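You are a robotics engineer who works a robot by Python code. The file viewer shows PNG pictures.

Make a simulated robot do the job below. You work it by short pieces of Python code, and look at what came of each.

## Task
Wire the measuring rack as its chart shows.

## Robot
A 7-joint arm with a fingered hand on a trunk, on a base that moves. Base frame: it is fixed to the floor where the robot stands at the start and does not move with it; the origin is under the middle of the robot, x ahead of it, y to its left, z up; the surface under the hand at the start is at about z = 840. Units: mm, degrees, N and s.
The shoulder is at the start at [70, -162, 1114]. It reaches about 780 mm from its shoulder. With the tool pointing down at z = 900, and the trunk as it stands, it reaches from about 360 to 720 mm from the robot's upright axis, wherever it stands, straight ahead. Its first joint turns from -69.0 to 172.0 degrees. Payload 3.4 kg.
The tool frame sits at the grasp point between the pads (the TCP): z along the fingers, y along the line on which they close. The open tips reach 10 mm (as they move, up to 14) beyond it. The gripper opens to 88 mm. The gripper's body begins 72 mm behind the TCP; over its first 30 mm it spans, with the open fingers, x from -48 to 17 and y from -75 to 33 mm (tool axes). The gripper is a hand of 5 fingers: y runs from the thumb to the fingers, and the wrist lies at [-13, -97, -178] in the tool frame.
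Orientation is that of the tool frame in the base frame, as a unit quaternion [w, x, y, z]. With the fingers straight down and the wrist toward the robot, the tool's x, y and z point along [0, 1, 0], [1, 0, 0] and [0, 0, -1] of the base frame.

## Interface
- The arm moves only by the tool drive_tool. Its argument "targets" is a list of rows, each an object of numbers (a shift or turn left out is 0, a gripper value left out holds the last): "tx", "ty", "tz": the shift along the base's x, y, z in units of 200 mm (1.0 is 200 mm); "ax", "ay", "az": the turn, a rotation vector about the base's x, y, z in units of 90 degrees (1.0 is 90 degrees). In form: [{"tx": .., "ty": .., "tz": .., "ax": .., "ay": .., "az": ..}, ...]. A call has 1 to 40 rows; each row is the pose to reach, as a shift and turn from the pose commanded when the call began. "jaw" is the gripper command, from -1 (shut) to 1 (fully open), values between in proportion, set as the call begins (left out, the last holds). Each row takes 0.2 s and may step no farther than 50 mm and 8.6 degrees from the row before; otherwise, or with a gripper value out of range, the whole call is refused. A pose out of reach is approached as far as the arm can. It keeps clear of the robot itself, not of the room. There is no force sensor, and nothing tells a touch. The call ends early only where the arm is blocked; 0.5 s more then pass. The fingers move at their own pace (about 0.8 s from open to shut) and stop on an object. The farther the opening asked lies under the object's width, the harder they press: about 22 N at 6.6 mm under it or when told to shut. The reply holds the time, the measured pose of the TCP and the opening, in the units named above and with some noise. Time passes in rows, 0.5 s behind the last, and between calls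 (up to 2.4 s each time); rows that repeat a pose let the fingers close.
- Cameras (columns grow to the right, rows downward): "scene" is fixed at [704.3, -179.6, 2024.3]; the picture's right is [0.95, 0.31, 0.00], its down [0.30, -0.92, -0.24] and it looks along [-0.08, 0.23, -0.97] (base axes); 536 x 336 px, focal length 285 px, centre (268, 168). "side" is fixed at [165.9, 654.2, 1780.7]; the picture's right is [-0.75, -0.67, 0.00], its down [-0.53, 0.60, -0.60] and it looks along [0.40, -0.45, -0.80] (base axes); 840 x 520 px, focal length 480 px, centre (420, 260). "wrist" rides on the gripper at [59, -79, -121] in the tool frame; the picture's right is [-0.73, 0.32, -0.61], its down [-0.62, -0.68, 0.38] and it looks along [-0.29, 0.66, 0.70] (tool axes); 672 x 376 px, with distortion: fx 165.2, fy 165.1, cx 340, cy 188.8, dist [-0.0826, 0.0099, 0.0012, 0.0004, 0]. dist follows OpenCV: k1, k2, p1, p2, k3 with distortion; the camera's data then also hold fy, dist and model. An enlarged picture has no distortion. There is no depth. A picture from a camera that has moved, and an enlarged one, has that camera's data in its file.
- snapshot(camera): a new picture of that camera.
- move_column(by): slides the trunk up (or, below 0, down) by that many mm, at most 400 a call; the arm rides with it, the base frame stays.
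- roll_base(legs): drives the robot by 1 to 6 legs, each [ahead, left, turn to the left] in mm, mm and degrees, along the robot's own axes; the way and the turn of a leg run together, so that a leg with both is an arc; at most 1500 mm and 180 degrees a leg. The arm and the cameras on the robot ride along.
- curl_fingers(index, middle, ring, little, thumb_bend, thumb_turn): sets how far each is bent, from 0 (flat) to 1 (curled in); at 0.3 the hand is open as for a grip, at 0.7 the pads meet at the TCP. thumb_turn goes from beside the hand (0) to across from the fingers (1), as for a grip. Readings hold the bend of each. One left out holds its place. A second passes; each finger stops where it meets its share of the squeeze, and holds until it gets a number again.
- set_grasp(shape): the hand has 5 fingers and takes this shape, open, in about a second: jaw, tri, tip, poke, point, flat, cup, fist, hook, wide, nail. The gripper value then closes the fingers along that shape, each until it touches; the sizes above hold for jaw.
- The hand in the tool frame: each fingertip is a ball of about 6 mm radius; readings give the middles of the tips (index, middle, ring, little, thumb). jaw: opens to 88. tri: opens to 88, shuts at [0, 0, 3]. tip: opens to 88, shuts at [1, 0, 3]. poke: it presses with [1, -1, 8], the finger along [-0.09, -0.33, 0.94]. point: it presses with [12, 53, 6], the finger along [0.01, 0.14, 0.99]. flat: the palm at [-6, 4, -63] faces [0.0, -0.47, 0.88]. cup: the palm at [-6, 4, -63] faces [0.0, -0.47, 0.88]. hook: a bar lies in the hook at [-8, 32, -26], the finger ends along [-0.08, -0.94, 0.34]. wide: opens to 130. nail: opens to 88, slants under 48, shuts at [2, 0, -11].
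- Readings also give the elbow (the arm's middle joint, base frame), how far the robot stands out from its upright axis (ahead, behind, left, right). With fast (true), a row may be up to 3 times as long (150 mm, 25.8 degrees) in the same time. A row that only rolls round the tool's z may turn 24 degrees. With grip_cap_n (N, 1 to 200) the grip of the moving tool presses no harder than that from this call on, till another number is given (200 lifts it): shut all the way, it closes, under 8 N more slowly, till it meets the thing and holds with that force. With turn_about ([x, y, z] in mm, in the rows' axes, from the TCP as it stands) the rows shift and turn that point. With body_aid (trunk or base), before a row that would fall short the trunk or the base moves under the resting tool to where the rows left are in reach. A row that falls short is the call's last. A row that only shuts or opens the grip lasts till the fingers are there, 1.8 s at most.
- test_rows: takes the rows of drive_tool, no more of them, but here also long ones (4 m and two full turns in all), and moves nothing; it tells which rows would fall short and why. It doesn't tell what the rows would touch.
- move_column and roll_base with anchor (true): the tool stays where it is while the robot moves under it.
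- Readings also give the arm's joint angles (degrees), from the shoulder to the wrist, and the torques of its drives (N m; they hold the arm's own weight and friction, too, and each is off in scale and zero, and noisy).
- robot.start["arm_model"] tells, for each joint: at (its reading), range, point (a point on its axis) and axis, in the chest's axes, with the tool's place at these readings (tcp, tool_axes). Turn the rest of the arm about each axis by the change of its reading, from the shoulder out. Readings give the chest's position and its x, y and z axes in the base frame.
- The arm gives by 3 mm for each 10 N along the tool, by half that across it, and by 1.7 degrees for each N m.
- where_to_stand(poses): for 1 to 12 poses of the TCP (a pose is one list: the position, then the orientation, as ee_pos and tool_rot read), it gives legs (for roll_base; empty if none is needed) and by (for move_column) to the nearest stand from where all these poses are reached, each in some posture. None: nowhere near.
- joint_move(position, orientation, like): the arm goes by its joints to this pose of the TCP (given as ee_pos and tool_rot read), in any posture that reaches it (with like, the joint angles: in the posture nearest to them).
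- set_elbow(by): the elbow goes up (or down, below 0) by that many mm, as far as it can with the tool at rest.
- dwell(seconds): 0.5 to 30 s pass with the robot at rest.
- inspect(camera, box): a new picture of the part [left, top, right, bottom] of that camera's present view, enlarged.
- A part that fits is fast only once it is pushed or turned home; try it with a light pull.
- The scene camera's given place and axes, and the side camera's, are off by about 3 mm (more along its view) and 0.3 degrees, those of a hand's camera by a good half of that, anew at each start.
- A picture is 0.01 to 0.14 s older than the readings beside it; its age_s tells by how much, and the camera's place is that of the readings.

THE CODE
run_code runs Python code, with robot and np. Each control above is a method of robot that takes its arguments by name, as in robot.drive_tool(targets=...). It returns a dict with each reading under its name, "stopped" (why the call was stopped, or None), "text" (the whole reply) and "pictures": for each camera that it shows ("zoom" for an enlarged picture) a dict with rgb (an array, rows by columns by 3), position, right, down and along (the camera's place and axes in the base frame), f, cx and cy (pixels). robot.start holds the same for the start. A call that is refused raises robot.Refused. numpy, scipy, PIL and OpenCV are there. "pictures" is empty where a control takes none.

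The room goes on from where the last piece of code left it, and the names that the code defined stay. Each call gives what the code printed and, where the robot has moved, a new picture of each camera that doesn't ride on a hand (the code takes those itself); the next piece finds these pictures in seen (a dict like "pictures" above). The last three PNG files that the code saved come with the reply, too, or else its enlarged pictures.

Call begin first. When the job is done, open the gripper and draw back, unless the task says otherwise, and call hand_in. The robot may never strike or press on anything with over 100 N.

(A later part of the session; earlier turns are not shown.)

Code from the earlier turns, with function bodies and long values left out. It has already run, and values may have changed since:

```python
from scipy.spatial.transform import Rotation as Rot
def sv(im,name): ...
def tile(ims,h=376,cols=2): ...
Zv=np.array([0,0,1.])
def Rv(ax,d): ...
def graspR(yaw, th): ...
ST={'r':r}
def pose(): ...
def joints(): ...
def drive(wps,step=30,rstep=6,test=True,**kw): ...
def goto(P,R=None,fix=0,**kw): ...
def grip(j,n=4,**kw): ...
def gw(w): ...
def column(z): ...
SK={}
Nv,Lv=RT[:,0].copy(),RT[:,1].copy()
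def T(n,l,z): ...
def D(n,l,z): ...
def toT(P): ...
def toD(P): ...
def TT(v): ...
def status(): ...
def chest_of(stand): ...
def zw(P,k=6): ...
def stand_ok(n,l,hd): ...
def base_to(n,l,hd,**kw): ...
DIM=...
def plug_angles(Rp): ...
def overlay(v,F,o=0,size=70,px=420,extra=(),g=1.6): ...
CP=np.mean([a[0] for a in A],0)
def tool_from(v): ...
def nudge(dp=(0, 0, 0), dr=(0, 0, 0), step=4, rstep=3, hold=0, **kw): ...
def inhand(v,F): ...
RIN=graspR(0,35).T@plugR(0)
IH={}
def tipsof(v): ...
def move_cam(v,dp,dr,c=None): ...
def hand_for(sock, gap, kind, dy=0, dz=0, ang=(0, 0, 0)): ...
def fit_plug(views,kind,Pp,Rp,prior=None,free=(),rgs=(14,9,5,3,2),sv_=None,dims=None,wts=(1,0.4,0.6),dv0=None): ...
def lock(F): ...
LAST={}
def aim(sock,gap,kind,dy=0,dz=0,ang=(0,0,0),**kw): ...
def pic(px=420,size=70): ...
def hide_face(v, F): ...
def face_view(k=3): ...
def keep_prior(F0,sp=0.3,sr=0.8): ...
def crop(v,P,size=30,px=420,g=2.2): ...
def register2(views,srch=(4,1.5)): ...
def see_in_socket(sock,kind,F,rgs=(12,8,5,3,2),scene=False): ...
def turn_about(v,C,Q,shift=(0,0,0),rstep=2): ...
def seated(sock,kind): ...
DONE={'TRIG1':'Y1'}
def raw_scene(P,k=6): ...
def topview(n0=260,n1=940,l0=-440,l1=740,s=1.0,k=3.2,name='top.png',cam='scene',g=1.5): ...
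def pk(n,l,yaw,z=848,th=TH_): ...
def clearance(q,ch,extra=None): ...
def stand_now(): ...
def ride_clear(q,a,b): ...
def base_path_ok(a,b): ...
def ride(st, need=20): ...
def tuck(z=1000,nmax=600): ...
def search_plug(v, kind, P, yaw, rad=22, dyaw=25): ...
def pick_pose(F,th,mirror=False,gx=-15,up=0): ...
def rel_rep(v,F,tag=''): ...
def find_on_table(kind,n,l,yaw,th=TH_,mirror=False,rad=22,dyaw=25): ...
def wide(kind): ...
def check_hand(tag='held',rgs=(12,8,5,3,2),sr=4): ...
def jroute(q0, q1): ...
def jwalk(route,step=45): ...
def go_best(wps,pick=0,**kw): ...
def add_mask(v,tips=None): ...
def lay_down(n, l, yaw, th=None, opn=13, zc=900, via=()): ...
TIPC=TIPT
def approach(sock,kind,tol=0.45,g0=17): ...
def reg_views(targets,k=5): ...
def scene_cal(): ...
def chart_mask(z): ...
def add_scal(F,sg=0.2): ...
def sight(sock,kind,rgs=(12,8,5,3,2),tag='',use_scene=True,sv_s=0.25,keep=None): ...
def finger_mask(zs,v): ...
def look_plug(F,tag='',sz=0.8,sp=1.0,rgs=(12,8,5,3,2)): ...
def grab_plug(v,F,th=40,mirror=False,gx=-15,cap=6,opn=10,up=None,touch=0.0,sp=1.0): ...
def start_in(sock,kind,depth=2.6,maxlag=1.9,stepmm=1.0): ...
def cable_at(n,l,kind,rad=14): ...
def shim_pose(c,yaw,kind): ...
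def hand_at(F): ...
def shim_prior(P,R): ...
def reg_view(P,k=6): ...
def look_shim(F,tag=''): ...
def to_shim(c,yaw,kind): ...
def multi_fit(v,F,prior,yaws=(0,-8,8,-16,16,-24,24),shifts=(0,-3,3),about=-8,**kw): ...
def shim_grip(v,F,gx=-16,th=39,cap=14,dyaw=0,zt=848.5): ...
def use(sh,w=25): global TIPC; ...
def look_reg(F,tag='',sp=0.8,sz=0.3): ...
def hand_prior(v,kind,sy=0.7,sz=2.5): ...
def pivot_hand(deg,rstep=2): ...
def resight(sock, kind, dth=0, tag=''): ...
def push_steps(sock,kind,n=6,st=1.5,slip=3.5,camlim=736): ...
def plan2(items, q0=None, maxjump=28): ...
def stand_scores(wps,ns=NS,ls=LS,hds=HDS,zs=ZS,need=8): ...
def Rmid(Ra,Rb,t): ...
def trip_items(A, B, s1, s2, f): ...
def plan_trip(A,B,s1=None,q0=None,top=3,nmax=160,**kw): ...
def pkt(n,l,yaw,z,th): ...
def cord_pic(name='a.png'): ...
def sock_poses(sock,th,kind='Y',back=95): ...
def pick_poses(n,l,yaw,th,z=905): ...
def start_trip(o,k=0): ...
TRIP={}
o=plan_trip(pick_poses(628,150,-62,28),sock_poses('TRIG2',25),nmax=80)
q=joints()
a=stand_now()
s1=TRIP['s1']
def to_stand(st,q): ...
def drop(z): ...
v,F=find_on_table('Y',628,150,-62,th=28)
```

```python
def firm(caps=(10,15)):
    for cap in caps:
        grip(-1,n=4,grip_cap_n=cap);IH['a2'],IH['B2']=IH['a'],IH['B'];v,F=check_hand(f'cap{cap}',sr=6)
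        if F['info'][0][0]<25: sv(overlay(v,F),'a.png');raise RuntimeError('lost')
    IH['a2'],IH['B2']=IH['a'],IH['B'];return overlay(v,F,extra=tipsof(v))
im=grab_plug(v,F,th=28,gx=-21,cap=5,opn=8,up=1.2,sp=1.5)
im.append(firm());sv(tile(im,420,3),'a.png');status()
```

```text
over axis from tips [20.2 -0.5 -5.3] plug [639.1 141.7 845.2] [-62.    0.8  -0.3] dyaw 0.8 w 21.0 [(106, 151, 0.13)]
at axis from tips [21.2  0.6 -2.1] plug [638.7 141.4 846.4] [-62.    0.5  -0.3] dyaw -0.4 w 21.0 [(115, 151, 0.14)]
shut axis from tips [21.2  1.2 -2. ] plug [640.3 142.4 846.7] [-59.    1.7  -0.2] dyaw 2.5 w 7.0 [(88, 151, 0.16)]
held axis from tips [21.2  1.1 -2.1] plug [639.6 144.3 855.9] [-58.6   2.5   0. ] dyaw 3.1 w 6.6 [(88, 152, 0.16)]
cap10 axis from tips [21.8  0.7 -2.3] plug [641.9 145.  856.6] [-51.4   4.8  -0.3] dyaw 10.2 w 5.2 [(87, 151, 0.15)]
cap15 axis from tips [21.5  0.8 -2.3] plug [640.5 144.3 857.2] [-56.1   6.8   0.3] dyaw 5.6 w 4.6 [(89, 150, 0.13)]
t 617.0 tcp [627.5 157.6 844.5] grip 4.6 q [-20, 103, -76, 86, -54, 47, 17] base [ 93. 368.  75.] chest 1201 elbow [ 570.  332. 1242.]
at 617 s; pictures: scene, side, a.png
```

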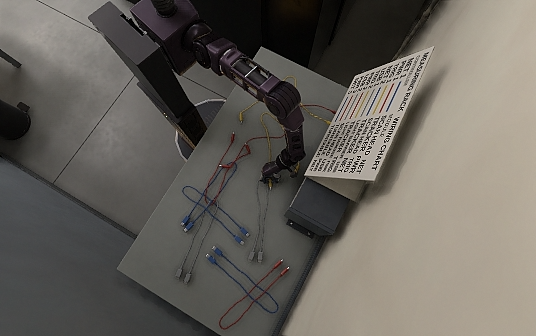

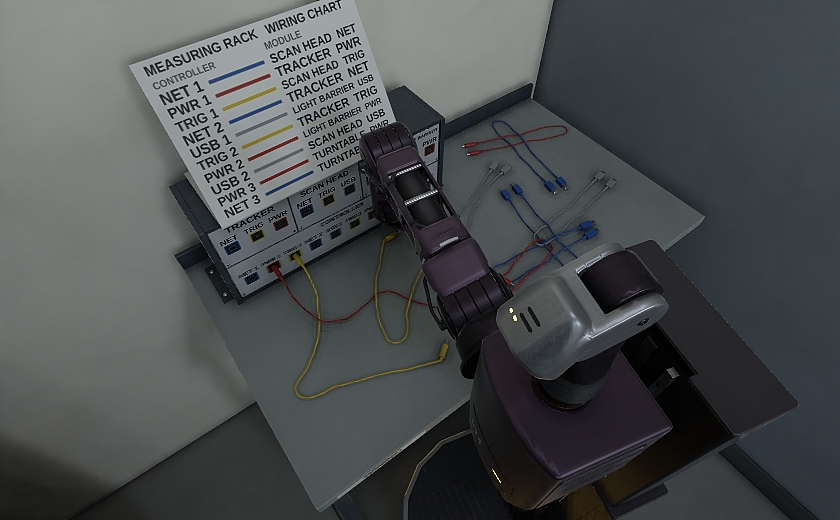

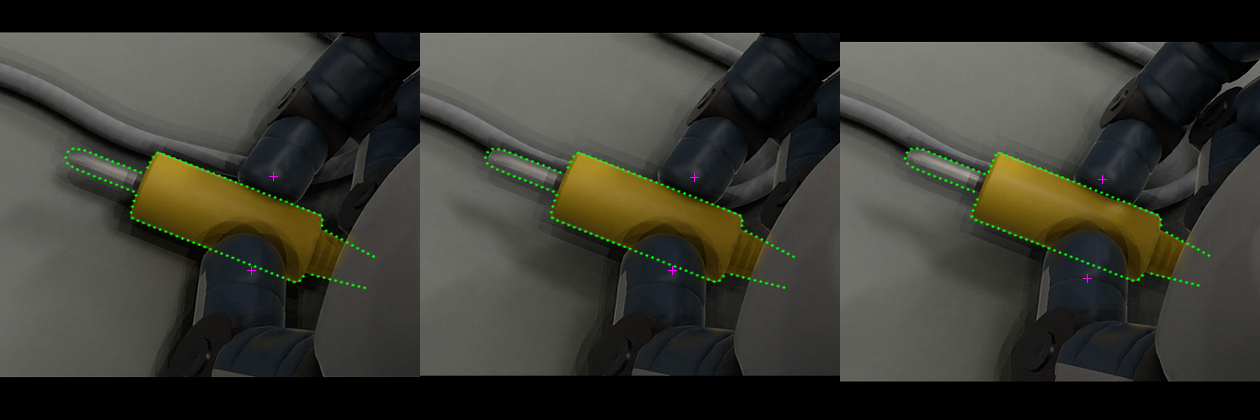

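```python
def th_eff():
    return 35-(-Rot.from_matrix(RIN.T@IH['B']).as_euler('ZYX',degrees=True)[1])
def carry_to(sock,kind,ang,gap=19,lift=905):
    P,R=hand_for(sock,gap,kind,ang=ang);p,Q=pose();s1,s2=TRIP['s1'],TRIP['s2'];C,RC=TRIP['C']
    up=max(0,lift-toT(p+Q@TIPC)[2]);w=[(p+Zv*up,Q)] if up>2 else []
    drive(w+[(C+Zv*max(0,lift-10-toT(C)[2]),RC)],step=12,rstep=4)
    if tuple(s1)!=tuple(s2):
        r=base_to(*s2[:3])
        if r and r['stopped']: raise RuntimeError('base stopped')
    drive([(P-Nv*40+Zv*4,R)],step=12,rstep=4)
    IH['a2'],IH['B2']=IH['a'],IH['B'];v,F=check_hand('carried',sr=8);IH['a2'],IH['B2']=IH['a'],IH['B']
    if F['info'][0][0]<25: sv(overlay(v,F),'a.png');raise RuntimeError('lost')
def approach(sock,kind,tol=0.3,g0=17,thh=None):
    def an_(): return (0,0 if thh is None else float(np.clip(thh-th_eff(),0,9)),0)
    for k in range(3):
        a=an_();P,R=hand_for(sock,g0,kind,ang=a)
        if k==0: goto(P,R,step=8,rstep=3)
        else: aim(sock,g0,kind,ang=a)
        tip,an=sight(sock,kind)
        if k>0 and np.abs(an[:2]-an_()[:2]).max()<1.5 and (kind in 'YR' or abs(an[2])<1.2): break
    aim(sock,3,kind,ang=an_(),step=3)
    for k in range(4):
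        tip,an=sight(sock,kind,use_scene=False)
        if np.abs(tip[1:]).max()<tol: break
        aim(sock,2.5,kind,ang=an_())
    p,R=tool_from(LAST['v']);print('cam n',toT(p+R@CP)[0].round(1),'th_eff',round(th_eff(),1))
    return tip
nudge([0,0,35],step=7);v=cord_pic('b.png')
carry_to('TRIG2','Y',(0,8,0));status()
approach('TRIG2','Y',thh=30);sv(tile(pic(),420),'a.png');status()
```

```text
carried axis from tips [21.8  1.2 -2.7] plug [675.8 334.5 902.7] [-2.8 10.8 -0. ] dyaw 3.0 w 4.2 [(84, 149, 0.14)]
t 624.2 tcp [656.8 332.3 891.1] grip 4.2 q [-39, 122, -44, 119, -112, 50, 47] base [ 93. 368.  75.] chest 1201 elbow [ 560.  426. 1299.]
 tip [-16.91  -0.99  -2.66] ang [-1.7  6.8  0. ] | hand [21.9  1.4  2.3] [ 1.1 14.3  0.4] w 4.2 | reg (29, 0.13) fit [(94, 152, 0.15), (52, 109, 0.28)] ds [-0.1 -0.1 -0. ] r 5.92
 tip [-17.76   1.54  -0.1 ] ang [1.2 8.3 0.2] | hand [21.7  1.9  2.1] [ 2.3 13.9  0. ] w 4.1 | reg (36, 0.14) fit [(94, 151, 0.13), (54, 109, 0.29)] ds [-0.2 -0.1 -0. ] r 5.91
 tip [-2.57 -1.11 -0.09] ang [-0.2  9.   0. ] | hand [21.7  1.9  2.1] [ 2.3 14.   0. ] w 4.1 | reg (33, 0.11) fit [(83, 151, 0.12)]
 tip [-1.98 -0.05  0.16] ang [0.2 9.  0. ] | hand [21.7  1.9  2.1] [ 2.3 14.   0. ] w 4.1 | reg (34, 0.13) fit [(83, 151, 0.11)]
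cam n 709.0 th_eff 21.0
t 628.7 tcp [714.7 330.6 886.8] grip 4.1 q [-40, 120, -44, 107, -110, 45, 36] base [ 93. 368.  75.] chest 1199 elbow [ 563.  424. 1291.]
at 629 s; pictures: scene, side, b.png, a.png
```

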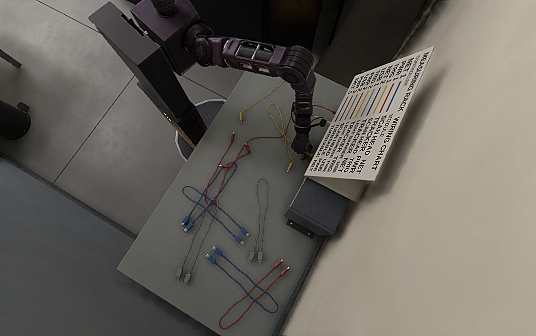

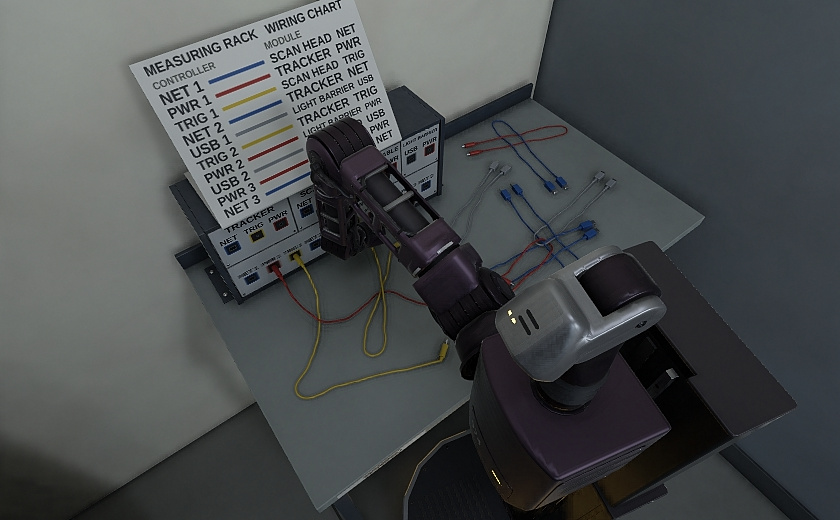

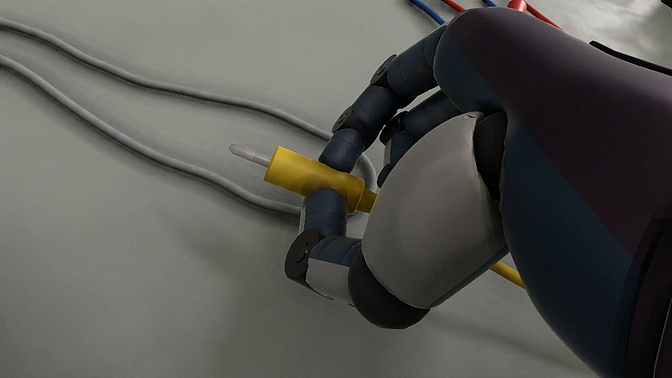

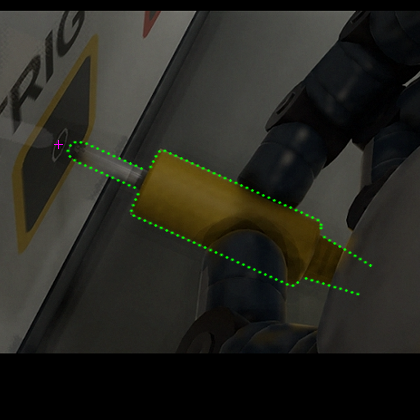

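```python
def feed(sock,kind,depth=2.6,maxlag=2.2,st=1.0):
    tip=LAST['tip'];h0=RIN.T@(IH['a']-TIPC);ims=[]
    nudge(D(0.3-tip[0],-tip[1],-tip[2]),step=1);cmd=0.3
    for k in range(9):
        tip,an=resight(sock,kind,tag=f'cmd {cmd:.1f}');h=RIN.T@(IH['a']-TIPC);ims.append(crop(LAST['v'],TT(SK[sock])-Nv*14,50))
        if tip[0]>=depth or cmd-tip[0]>maxlag or np.abs(h-h0)[1:].max()>1.2 or h0[0]-h[0]>1.3 or LAST['F']['info'][0][0]<20: break
        nudge(D(st,0,0),step=1);cmd+=st
    return ims,cmd-tip[0]
ims,lag=feed('TRIG2','Y');sv(tile(ims[-2:],420),'a.png')
```

```text
cmd 0.3 tip [ 0.02  0.09 -0.33] ang [0.5 9.6 0.1] | hand [21.7  2.   2.4] [ 2.7 14.7 -0. ] w 4.1 | reg (31, 0.12) fit [(77, 151, 0.13)]
cmd 1.3 tip [1.41 0.52 0.9 ] ang [ 0.5 10.1  0. ] | hand [21.6  2.   2.6] [ 2.6 15.1 -0. ] w 4.1 | reg (31, 0.14) fit [(77, 151, 0.1)]
cmd 2.3 tip [1.41 0.58 0.98] ang [ 0.6 10.3 -0. ] | hand [21.6  2.1  2.6] [ 2.7 15.2 -0.1] w 4.1 | reg (32, 0.14) fit [(79, 152, 0.12)]
cmd 3.3 tip [1.74 0.49 0.71] ang [ 0.9 11.1 -0.1] | hand [21.4  2.   2.6] [ 3.  16.1 -0.2] w 4.1 | reg (31, 0.13) fit [(79, 151, 0.13)]
cmd 4.3 tip [2.17 0.57 0.88] ang [ 1.2 11.5 -0.1] | hand [21.   2.1  2.6] [ 3.3 16.5 -0.2] w 4.1 | reg (29, 0.15) fit [(77, 151, 0.12)]
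cmd 5.3 tip [2.32 0.67 1.09] ang [ 1.4 11.2 -0.1] | hand [20.9  2.2  2.4] [ 3.5 16.2 -0.2] w 4.3 | reg (30, 0.12) fit [(76, 152, 0.15)]
at 633 s; pictures: scene, side, a.png
```

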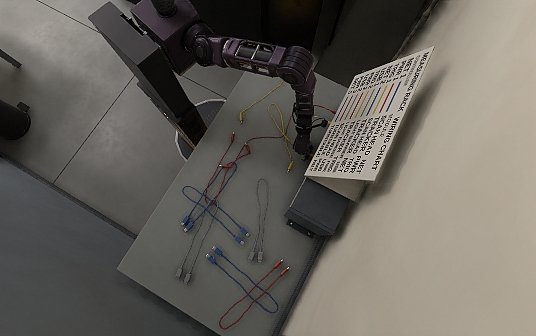

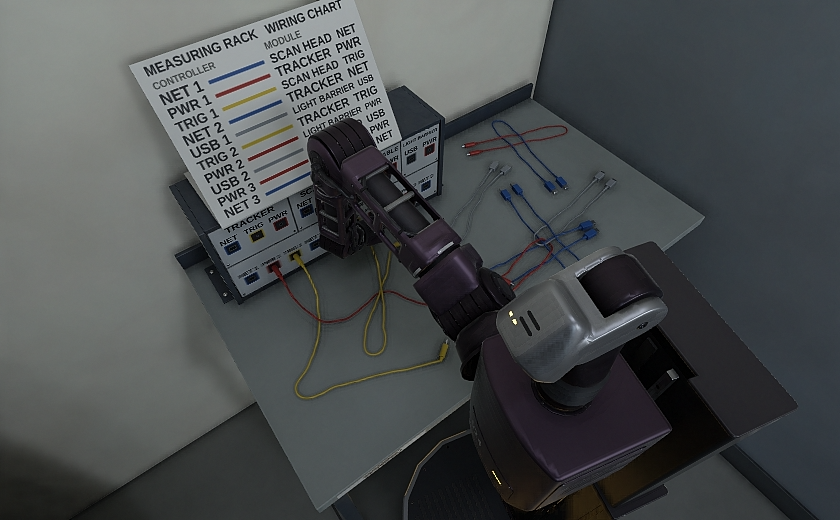

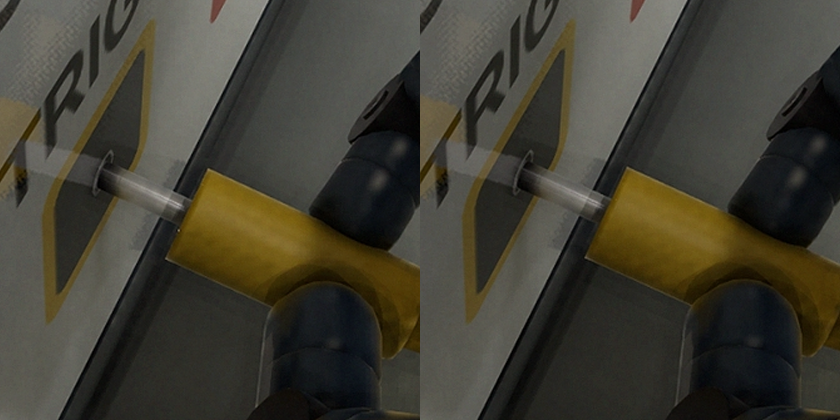

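```python
def level(sock,kind,tol=1.6,mx=2.0):
    ims=[]
    for k in range(8):
        an=LAST['ang'];arm=(RIN.T@(IH['a']-TIPC))[0]+DIM[kind]['pl']-LAST['tip'][0]
        dz=arm*np.sin(np.radians(an[1]));dl=arm*np.sin(np.radians(an[0]))
        if abs(an[1])<tol and abs(an[0])<tol+1: break
        s=min(1,mx/np.hypot(dz,dl));back=arm*(np.cos(np.radians(an[1]*(1-s)))-np.cos(np.radians(an[1])))
        nudge(D(-0.5*back,dl*s*0.6,dz*s),step=1);resight(sock,kind,dth=0.7*s*an[1],tag='level');ims.append(crop(LAST['v'],TT(SK[sock])-Nv*14,50))
        if LAST['F']['info'][0][0]<20 or np.abs(LAST['tip'][1:]).max()>2.2 or LAST['tip'][0]<0.8: print('off');break
    return ims
ims=level('TRIG2','Y');sv(tile(ims[-2:],420),'a.png');p,R=tool_from(LAST['v']);print('cam n',toT(p+R@CP)[0].round(1),'th_eff',round(th_eff(),1))
```

```text
level tip [2.77 0.71 1.16] ang [ 1.6  9.7 -0.1] | hand [20.8  2.2  1.8] [ 3.7 14.7 -0.3] w 4.3 | reg (29, 0.14) fit [(72, 150, 0.1)]
level tip [3.3  0.87 1.26] ang [1.1 6.4 0.1] | hand [21.2  2.1  0.7] [ 3.2 11.4 -0.1] w 4.3 | reg (24, 0.12) fit [(72, 151, 0.12)]
level tip [3.65 0.96 1.4 ] ang [1.1 4.1 0.2] | hand [21.4  2.2 -0.2] [3.2 9.1 0.1] w 3.8 | reg (23, 0.12) fit [(71, 153, 0.13)]
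level tip [3.84 1.13 1.81] ang [0.6 0.2 0.3] | hand [21.6  2.  -1.7] [2.7 5.2 0.2] w 3.5 | reg (23, 0.13) fit [(74, 151, 0.11)]
cam n 715.3 th_eff 29.8
at 636 s; pictures: scene, side, a.png
```

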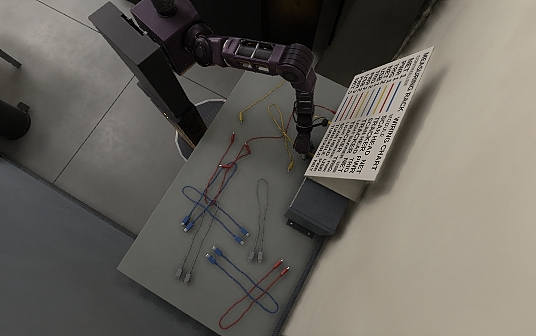

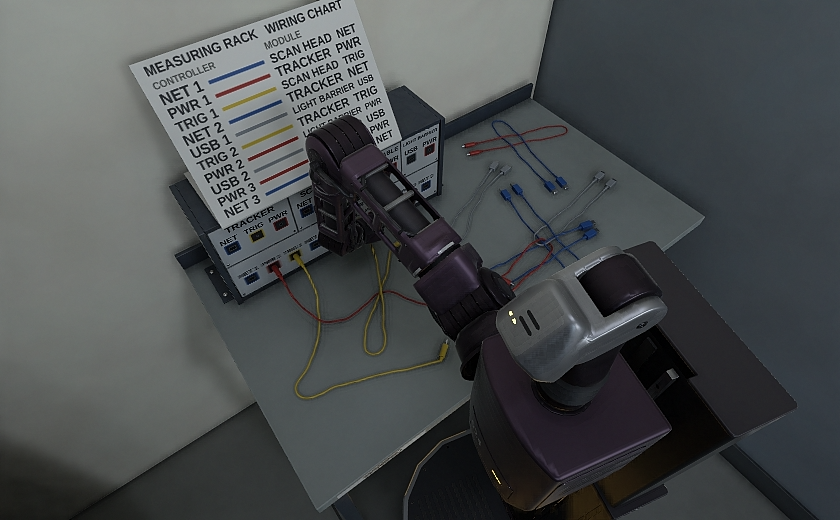

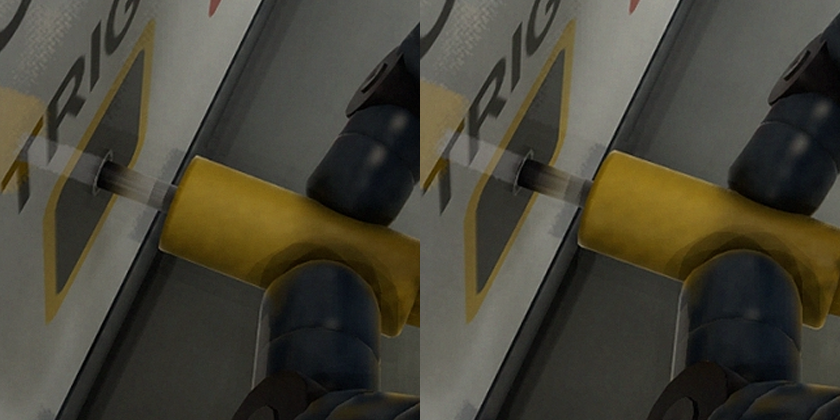

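```python
def insight(sock,kind,dth=0,tag='',rgs=(12,8,5,3,2)):
    # plug's pin is in the hole: use that as a prior
    if dth:
        ft=np.array(ST['r']['fingertips']);C=(ft[0]+ft[4])/2
        p,R=pose();Qw=R.T@Rv(Lv,dth)@R;IH['a']=C+Qw@(IH['a']-C);IH['B']=Qw@IH['B']
    a,B=IH['a'],IH['B'];p,R=pose();d=IH.get('d') or DIM[kind];C=TT(SK[sock])
    v=zw(p+R@TIPC+R@RIN[:,0]*18,6);va=face_view(2.5);x,inf=register2([v,va]);v=add_mask(move_cam(v,x[:3],x[3:]))
    p,R=tool_from(v);F0=dict(P=p+R@a,R=R@B,d=d,kind=kind);kp=keep_prior(F0,1.5,2.5);sg=0.4 if inf[1]>=5 else 1.2
    def pri(P,Rp):
        t=((C-P)@Nv)/(Rp[:,0]@Nv);return np.r_[toD(P+Rp[:,0]*t-C)[1:]/sg,kp(P,Rp)]
    vv=hide_face(v,F0);F=fit_plug([vv],kind,F0['P'],F0['R'],prior=pri,rgs=rgs,dims=d)
    IH['a'],IH['B']=inhand(v,F);IH['a2'],IH['B2']=IH['a'],IH['B']
    tip=toT(F['P']+F['R'][:,0]*d['pl'])-SK[sock];an=plug_angles(F['R'])
    y,p_,r_=Rot.from_matrix(RIN.T@IH['B']).as_euler('ZYX',degrees=True)
    print(f"{tag} tip {tip.round(1)} ang {an.round(1)} | hand {(RIN.T@(IH['a']-TIPC)).round(1)} {np.round([y,-p_,r_],1)} w {ST['r']['grip_width']} | reg {inf[1]} fit {F['info'][0]} cam {toT(p+R@CP)[0]:.0f}")
    LAST.update(v=v,F=F,views=[vv],tip=tip,ang=an,x=x,va=va,sock=sock,tcp=toT(p));return tip,an
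def push_steps(sock,kind,n=14,st=1.5,slip=4.0,maxlag=9,camlim=None):
    ims=[];h0=RIN.T@(IH['a']-TIPC);pl=DIM[kind]['pl'];cmd=0;t0=LAST['tip'][0];camlim=camlim or (736 if SK[sock][2]<950 else 748)
    for k in range(n):
        an=LAST['ang'];cz=float(np.clip(0.25*an[1],-0.6,0.6)) if abs(an[1])>1.5 else 0;cl=float(np.clip(0.15*an[0],-0.5,0.5)) if abs(an[0])>2.5 else 0
        nudge(D(st,cl,cz),step=1);cmd+=st
        tip,an=insight(sock,kind,tag=f'+{cmd:.1f}');h=RIN.T@(IH['a']-TIPC);ims.append(crop(LAST['v'],LAST['F']['P']-Nv*8,60))
        p,R=tool_from(LAST['v'])
        if h0[0]-h[0]>slip or np.abs(h-h0)[1:].max()>3 or LAST['F']['info'][0][0]<15 or toT(p+R@CP)[0]+st>camlim or tip[0]>pl-0.4 or cmd-(tip[0]-t0)>maxlag: break
    return ims
insight('TRIG2','Y');insight('TRIG2','Y')
ims=push_steps('TRIG2','Y');sv(tile(ims[-2:]+pic(),420,3),'a.png')
```

```text
tip [3.8 0.3 0.4] ang [-0.8 -2.2  0.2] | hand [21.6  1.5 -2.5] [1.3 2.8 0.2] w 3.5 | reg 22 fit (75, 153, 0.17) cam 715
 tip [3.8 0.1 0.1] ang [-1.4 -3.   0.1] | hand [21.6  1.4 -2.6] [0.7 2.  0.2] w 3.5 | reg 23 fit (75, 152, 0.19) cam 715
+1.5 tip [4.1 0.  0. ] ang [-1.7 -2.5  0. ] | hand [21.3  1.3 -2.5] [0.4 2.5 0.1] w 3.5 | reg 22 fit (72, 153, 0.23) cam 716
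+3.0 tip [4.5 0.1 0.2] ang [-1.4 -1.3  0. ] | hand [21.2  1.4 -2.3] [0.7 3.7 0.1] w 3.5 | reg 22 fit (73, 153, 0.23) cam 716
+4.5 tip [7.1 0.2 0.2] ang [-1.4 -0.6  0. ] | hand [21.2  1.3 -2.2] [0.7 4.4 0.1] w 3.5 | reg 20 fit (69, 152, 0.19) cam 719
+6.0 tip [7.5 0.2 0.3] ang [-1.1  0.   0. ] | hand [21.1  1.3 -2.1] [1.1 5.  0.1] w 3.5 | reg 19 fit (66, 153, 0.21) cam 719
+7.5 tip [8.1 0.2 0.3] ang [-0.8 -1.1  0.1] | hand [20.6  1.3 -2.3] [1.4 3.9 0.1] w 4.3 | reg 19 fit (64, 152, 0.22) cam 721
+9.0 tip [8.6 0.2 0.2] ang [-0.4 -1.3  0.1] | hand [20.   1.3 -2.5] [1.7 3.7 0.1] w 4.7 | reg 15 fit (63, 153, 0.2) cam 722
+10.5 tip [9.2 0.1 0.1] ang [-0.7 -1.7  0.1] | hand [19.3  1.3 -2.6] [1.5 3.3 0.1] w 4.7 | reg 15 fit (53, 152, 0.18) cam 723
+12.0 tip [9.4 0.  0. ] ang [-2.  -2.2 -0.1] | hand [19.   1.1 -2.5] [0.1 2.9 0.1] w 5.5 | reg 15 fit (54, 153, 0.18) cam 724
+13.5 tip [12.3 -0.  -0.3] ang [-2.3 -2.   0. ] | hand [19.   1.  -2.4] [-0.3  3.  -0. ] w 5.6 | reg 12 fit (43, 153, 0.17) cam 726
+15.0 tip [13.5 -0.3 -0.4] ang [-2.3 -1.8 -0.2] | hand [19.   1.1 -2.1] [-0.3  3.2 -0.1] w 5.4 | reg 11 fit (40, 153, 0.15) cam 727
at 646 s; pictures: scene, side, a.png
```

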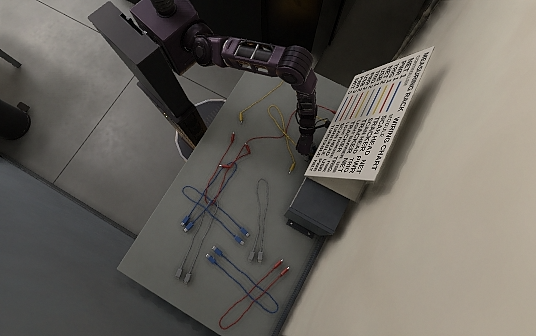

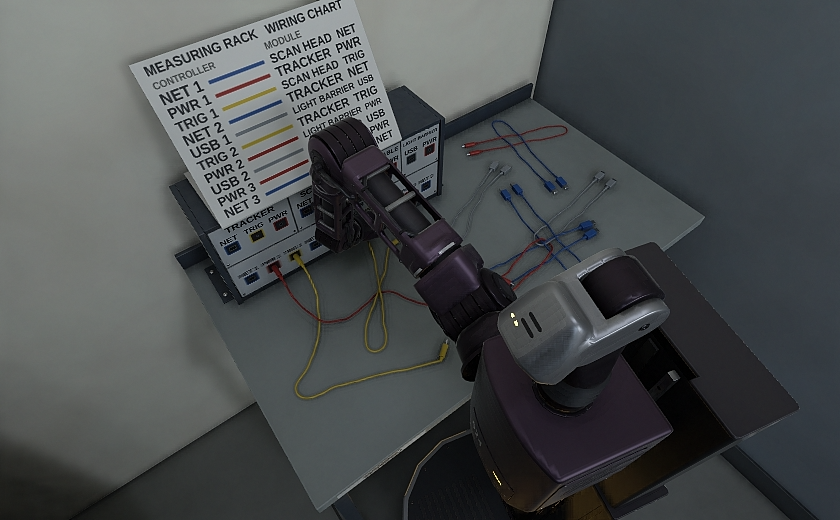

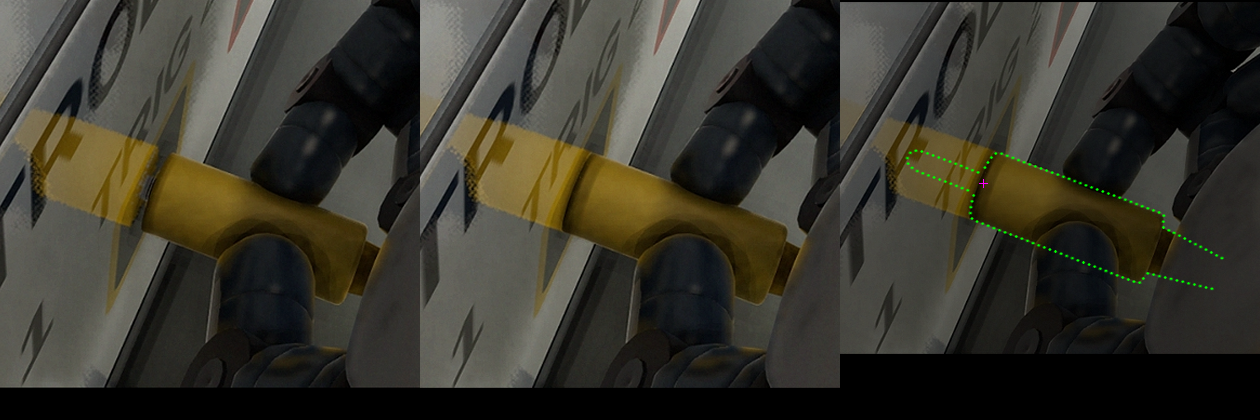

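```python
def finish(sock,kind,name,back=9,opn=11):
    pl=DIM[kind]['pl'];nudge(D(1,0,0),step=1,hold=1)
    nudge(D(-back,0,0),step=1.5);tip,an=insight(sock,kind,tag='pull');im=[crop(LAST['v'],LAST['F']['P']-Nv*8,60)]
    if tip[0]<pl-0.8: sv(im[0],'a.png');raise RuntimeError('came out')
    nudge(D(4,0,0),step=1.5)
    grip(gw(wide(kind)+opn),n=4,grip_cap_n=200);nudge(D(-10,0,22),step=6);nudge(D(-15,0,10),step=8)
    v,F=seated(sock,kind);im.append(overlay(v,F));DONE[sock]=name;SEAT[sock]=F
    nudge(D(-70,0,40),step=20);return im
SEAT={}
im=finish('TRIG2','Y','Y2');sv(tile(im,420),'a.png');status()
topview(300,800,-200,600,s=0.8,k=4,name='b.png')
```

```text
pull tip [13.5 -0.3 -0.2] ang [-2.9 -0.2 -0.2] | hand [21.4  1.2 -1.2] [-1.   4.7 -0.1] w 4.8 | reg 17 fit (48, 152, 0.15) cam 725
TRIG2: gap 0.26 ang [-2.5 -1.2  0.2] reg (27, 0.16) fit [(89, 154, 0.15)]
t 653.9 tcp [637.7 334.4 963.2] grip 23.4 q [-28, 136, -55, 132, -115, 46, 48] base [ 93. 368.  75.] chest 1202 elbow [ 523.  441. 1372.]
at 654 s; pictures: scene, side, a.png, b.png
```

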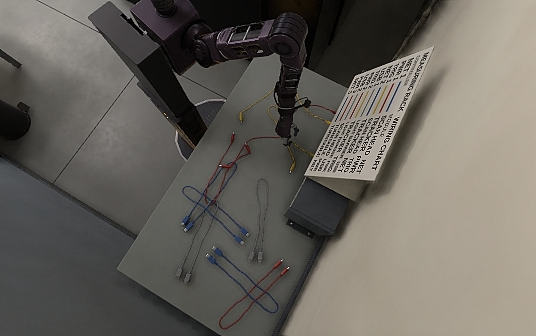

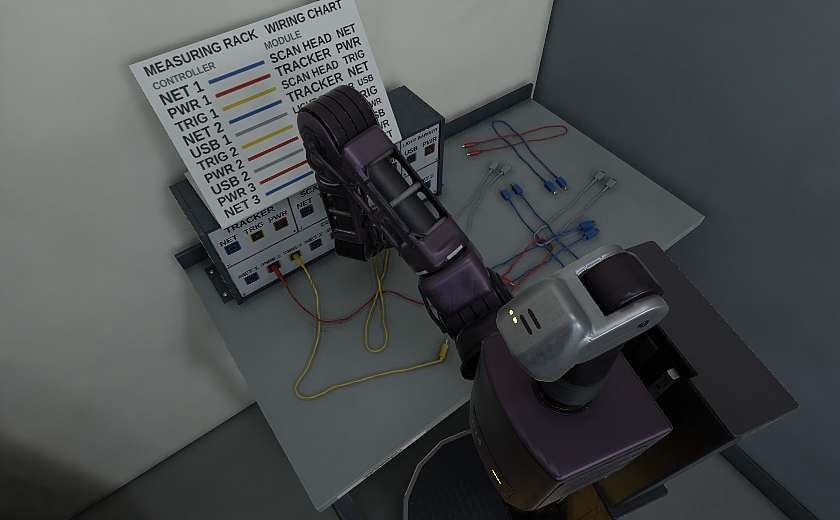

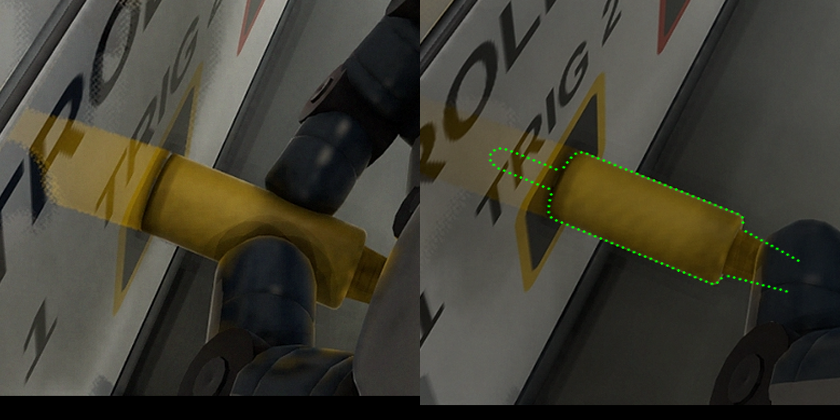

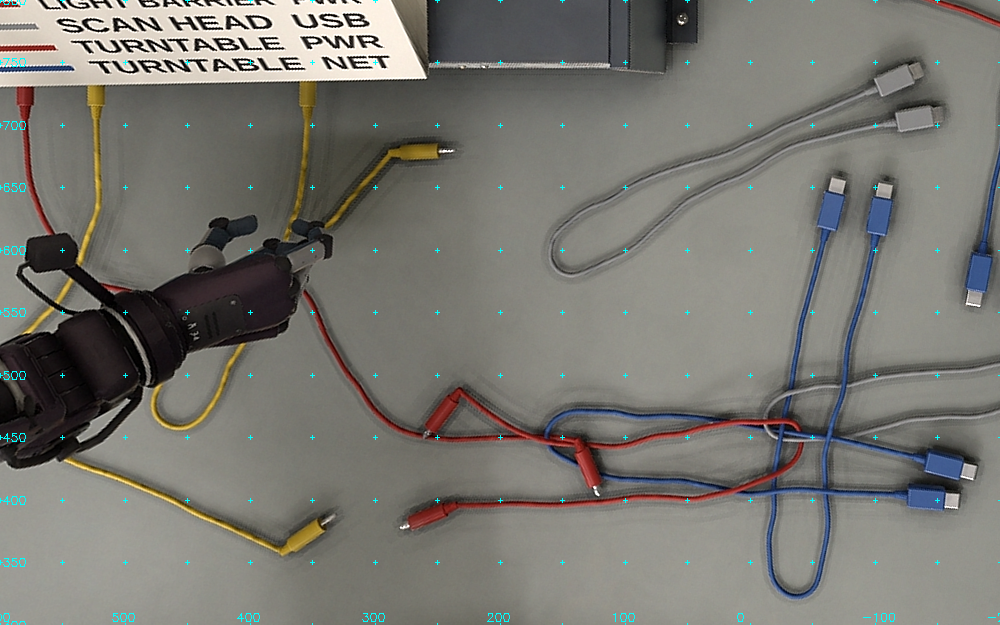

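```python
o=plan_trip(pick_poses(680,265,90,28),[pkt(345,480,120,905,28),pkt(345,480,120,848,28)],nmax=60)
start_trip(o)
use('nail',22)
v,F=find_on_table('Y',680,265,-90,th=28,mirror=True)
sv(overlay(v,F,extra=tipsof(v)),'a.png')
```

```text
28.0 [  95  180   60 1440] [  95  180   60 1440] via [512. 376. 895.] [-15, 51, -18, 74, -8, -21, 122] [-7, 8, -27, 73, -36, -26, 96]
30.1 [  95  120   60 1380] [  95  120   60 1380] via [512. 376. 895.] [-9, 57, -21, 88, 4, -35, 115] [-1, 7, -29, 82, -24, -40, 85]
29.5 [  95   60   60 1380] [  95   60   60 1380] via [512. 376. 895.] [10, 57, -42, 83, 4, -39, 122] [14, 8, -45, 69, -23, -42, 100]
Traceback (most recent call last):
  File "code130", line 2, in <module>
    start_trip(o)
    ~~~~~~~~~~^^^
  File "code121", line 6, in start_trip
    to_stand(s1,qs[0]);status()
    ~~~~~~~~^^^^^^^^^^
  File "code123", line 18, in to_stand
    raise RuntimeError('no way to that stand')
RuntimeError: no way to that stand
at 654 s; pictures: none, as the robot has not moved
```

```python
def pick_poses(n,l,yaw,th,z=905):
    nh=min(n,620) if l>-20 else n
    return [pkt(nh,l,yaw,985,th),pkt(n,l,yaw,900,th),pkt(n,l,yaw,847,th),pkt(n,l,yaw,z,th)]
def start_trip(o):
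    tuck(960,640)
    for _,v_,s1,s2,C,qs in o[:12]:
        try: to_stand(s1,qs[0])
        except RuntimeError as e:
            if 'no way' in str(e): continue
            raise
        TRIP.update(s1=s1,s2=s2,C=C,qs=qs);print('trip',np.round(s1),np.round(s2),round(v_));status();return
    raise RuntimeError('no start')
o=plan_trip(pick_poses(680,265,90,28),[pkt(345,480,120,905,28),pkt(345,480,120,848,28)],nmax=60,zs=(1200,1260,1320,1380))
start_trip(o)
use('nail',22)
v,F=find_on_table('Y',680,265,-90,th=28,mirror=True)
sv(overlay(v,F,extra=tipsof(v)),'a.png')
```

```text
37.3 [  95  300   40 1380] [  95  300   40 1380] via [512. 376. 895.] [-25, 74, -19, 110, -1, -31, 123] [-14, 22, -42, 99, -22, -34, 82]
34.0 [  95  240   40 1380] [  95  240   40 1380] via [512. 376. 895.] [8, 72, -50, 111, 0, -40, 126] [-8, 13, -41, 92, -19, -36, 75]
30.1 [  95  120   60 1380] [  95  120   60 1380] via [512. 376. 895.] [-19, 68, -21, 112, 0, -51, 130] [-1, 7, -29, 82, -24, -40, 85]
trip [  95  300   40 1380] [  95  300   40 1380] 37
t 666.8 tcp [618.1 266.2 976.1] grip 23.4 q [-27, 74, -16, 111, -1, -31, 122] base [ 91. 298.  40.] chest 1380 elbow [ 425.  -19. 1281.]
found 0.82 [681.51 247.63 843.54] [-85.5  -3.8   0.1] [(120, 160, 0.14)]
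at 670 s; pictures: scene, side, a.png
```

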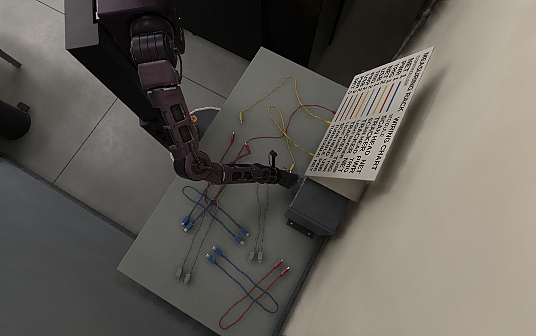

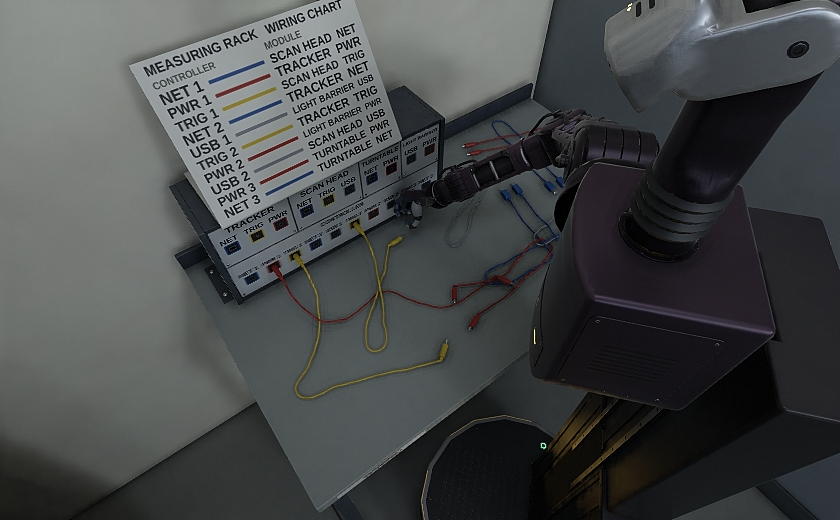

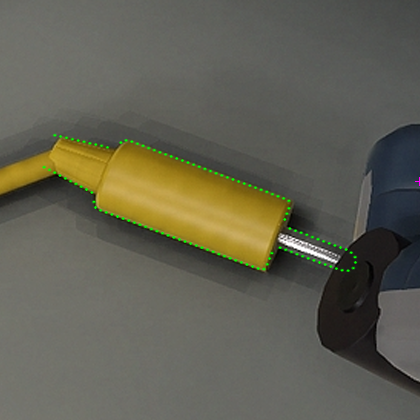

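```python
def carry_mid(lift=900):
    p,Q=pose();s1,s2=TRIP['s1'],TRIP['s2'];C,RC=TRIP['C']
    up=max(0,lift-toT(p+Q@TIPC)[2]);w=[(p+Zv*up,Q)] if up>2 else []
    drive(w+[(C+Zv*max(0,lift-10-toT(C)[2]),RC)],step=12,rstep=4)
    if tuple(s1)!=tuple(s2):
        r=base_to(*s2[:3])
        if r and r['stopped']: raise RuntimeError('base stopped')
im=grab_plug(v,F,th=28,mirror=True,gx=-15,cap=5,opn=8,up=1.2,sp=2)
im.append(firm((12,)));carry_mid(890)
lay_down(350,480,120,th=28,opn=10,zc=880);nudge([0,0,60],step=20)
sv(tile(im,300,3),'a.png');status()
topview(270,800,-200,700,s=0.9,k=3.6,name='b.png')
```

```text
over axis from tips [15.4  0.  -3.9] plug [681.5 247.8 845.8] [-87.2   0.4   0.1] dyaw -1.6 w 18.9 [(75, 152, 0.1)]
at axis from tips [15.4 -1.7 -1.3] plug [680.7 247.6 845.8] [-88.   -2.    0.1] dyaw -0.8 w 18.9 [(75, 152, 0.15)]
shut axis from tips [13.1 -0.8 -0.6] plug [678.5 249.6 845. ] [-91.5  -0.9   0.1] dyaw -4.4 w 7.0 [(9, 152, 0.23)]
held axis from tips [12.9 -1.7 -1.2] plug [678.  249.5 854.2] [-89.6  -0.7   0.1] dyaw -2.5 w 6.8 [(33, 151, 0.21)]
cap12 axis from tips [13.1 -1.5 -1.2] plug [678.5 248.9 855. ] [-87.3  -1.1   0.1] dyaw -0.0 w 6.5 [(36, 151, 0.59)]
t 694.2 tcp [349.5 482.8 942.8] grip 22.7 q [-8, 33, -49, 124, -14, -56, 85] base [ 91. 298.  40.] chest 1381 elbow [ 334.   94. 1113.]
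at 694 s; pictures: scene, side, a.png, b.png
```

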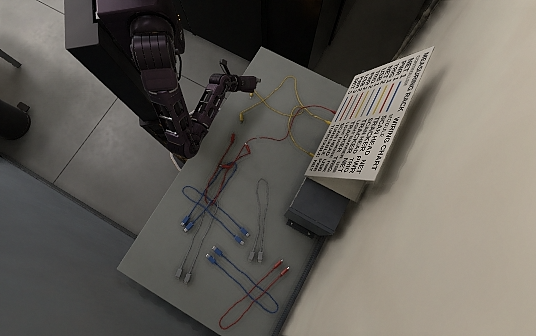

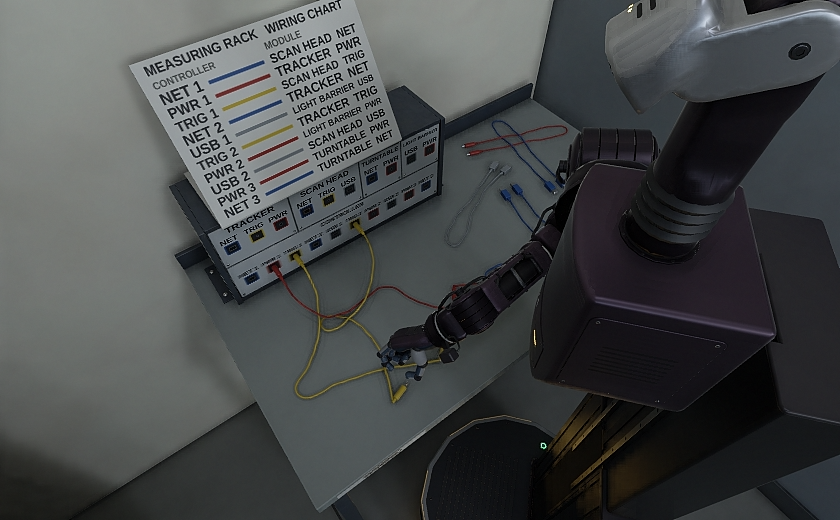

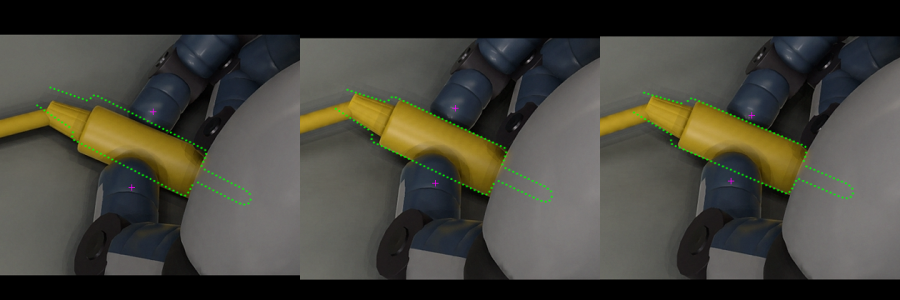

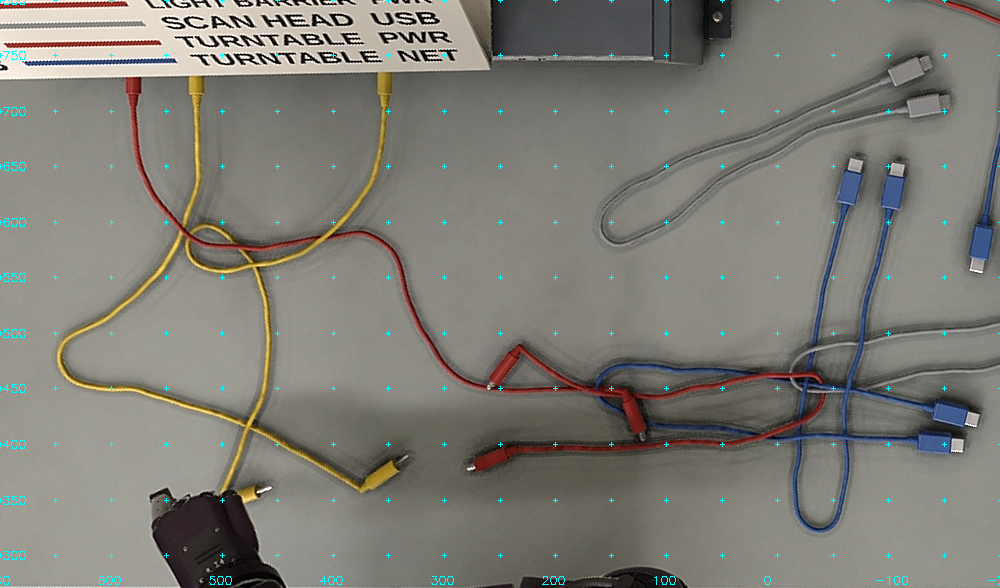

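```python
DIM['G']=dict(L=30,w=18,h=12,c=1.5,f=1.5,pw=12,ph=4.5,pl=9,rl=11,r1=3.9,r2=2.5)
DIM['B']=dict(L=30,w=17,h=14,c=1.5,f=1.5,pw=11.7,ph=9,pl=12,rl=11,r1=3.9,r2=2.5)
use('tip',30)
o=plan_trip(pick_poses(706,-132,98,35),[pkt(570,200,135,905,35),pkt(570,200,135,848,35)],nmax=80,zs=(1200,1260,1320,1380))
start_trip(o)
v,F=find_on_table('G',706,-132,-82,th=35,mirror=True)
sv(tile([overlay(v,F,extra=tipsof(v),px=600),crop(v,F['P']-F['R'][:,0]*12,70,600,1.8)],600),'a.png')
```

```text
29.8 [  40 -100   60 1200] [  40 -100   60 1200] via [639.  33. 907.] [20, 117, -79, 91, 54, 21, 106] [21, 61, -34, 85, 79, -30, 29]
29.3 [  95    0   40 1320] [  95    0   40 1320] via [639.  33. 907.] [-22, 48, 35, 85, 82, -52, 7] [14, 31, -24, 75, 72, -39, -1]
28.6 [  40    0   40 1260] [  40    0   40 1260] via [639.  33. 907.] [-15, 62, 28, 76, 90, -53, 9] [25, 40, -33, 74, 81, -41, 2]
trip [  40 -100   60 1200] [  40 -100   60 1200] 30
t 713.9 tcp [ 707.6 -131.7  984.8] grip 29.3 q [21, 117, -79, 92, 55, 20, 104] base [  41. -100.   60.] chest 1201 elbow [ 448. -294. 1313.]
found 0.0 [ 710.37 -147.63  844.42] [-80.6   0.6  13.9] [(115, 161, 0.21)]
at 716 s; pictures: scene, side, a.png
```

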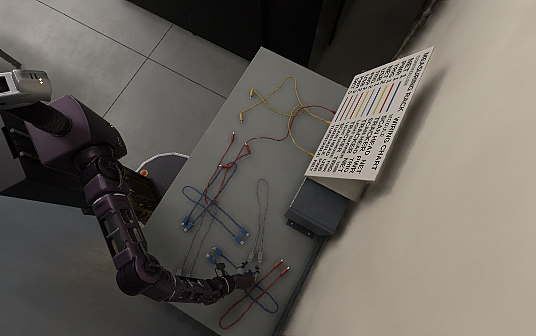

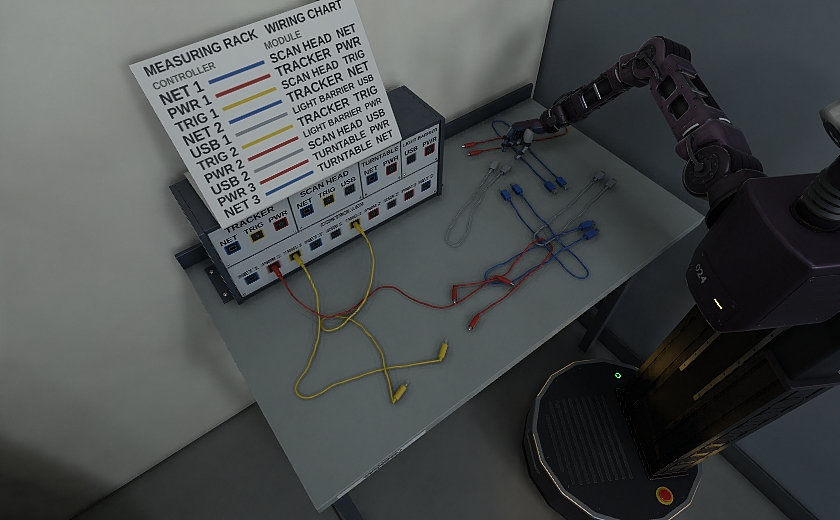

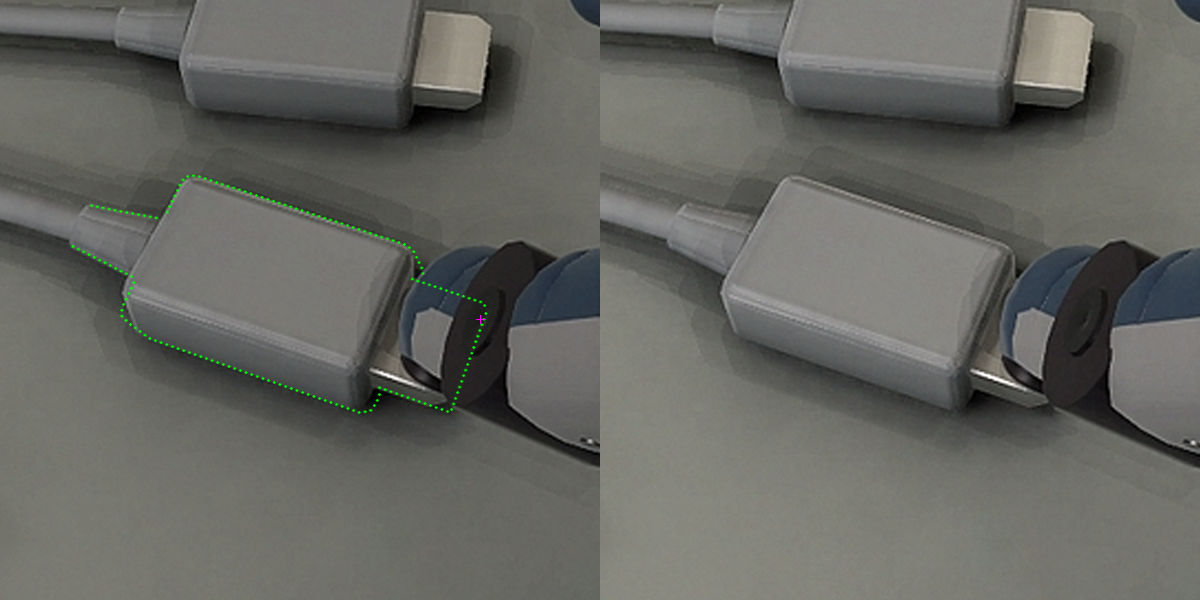

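```python
cG=T(708,-133,845.5);cG2=T(735,-118,845.5);cB=T(630,-105,846.5)
R=graspR(98,35);VG=[];VB=[]
for dn,dl,dz in [(20,-70,35),(90,-70,45),(-60,-70,35),(-130,-60,35),(-60,60,45)]:
    goto(cG+D(dn,dl,dz),R,step=25);VG.append(add_mask(zw(cG,6)));VB.append(add_mask(zw(cB,6)))
sv(tile([crop(v,cG,60,300,1.8) for v in VG]+[crop(v,cB,60,300,1.8) for v in VB],300,5),'a.png');status()
```

```text
t 723.6 tcp [648.1 -74.8 890.6] grip 29.3 q [28, 106, -87, 104, 120, 19, 31] base [  41. -100.   60.] chest 1201 elbow [ 466. -292. 1252.]
at 724 s; pictures: scene, side, a.png
```

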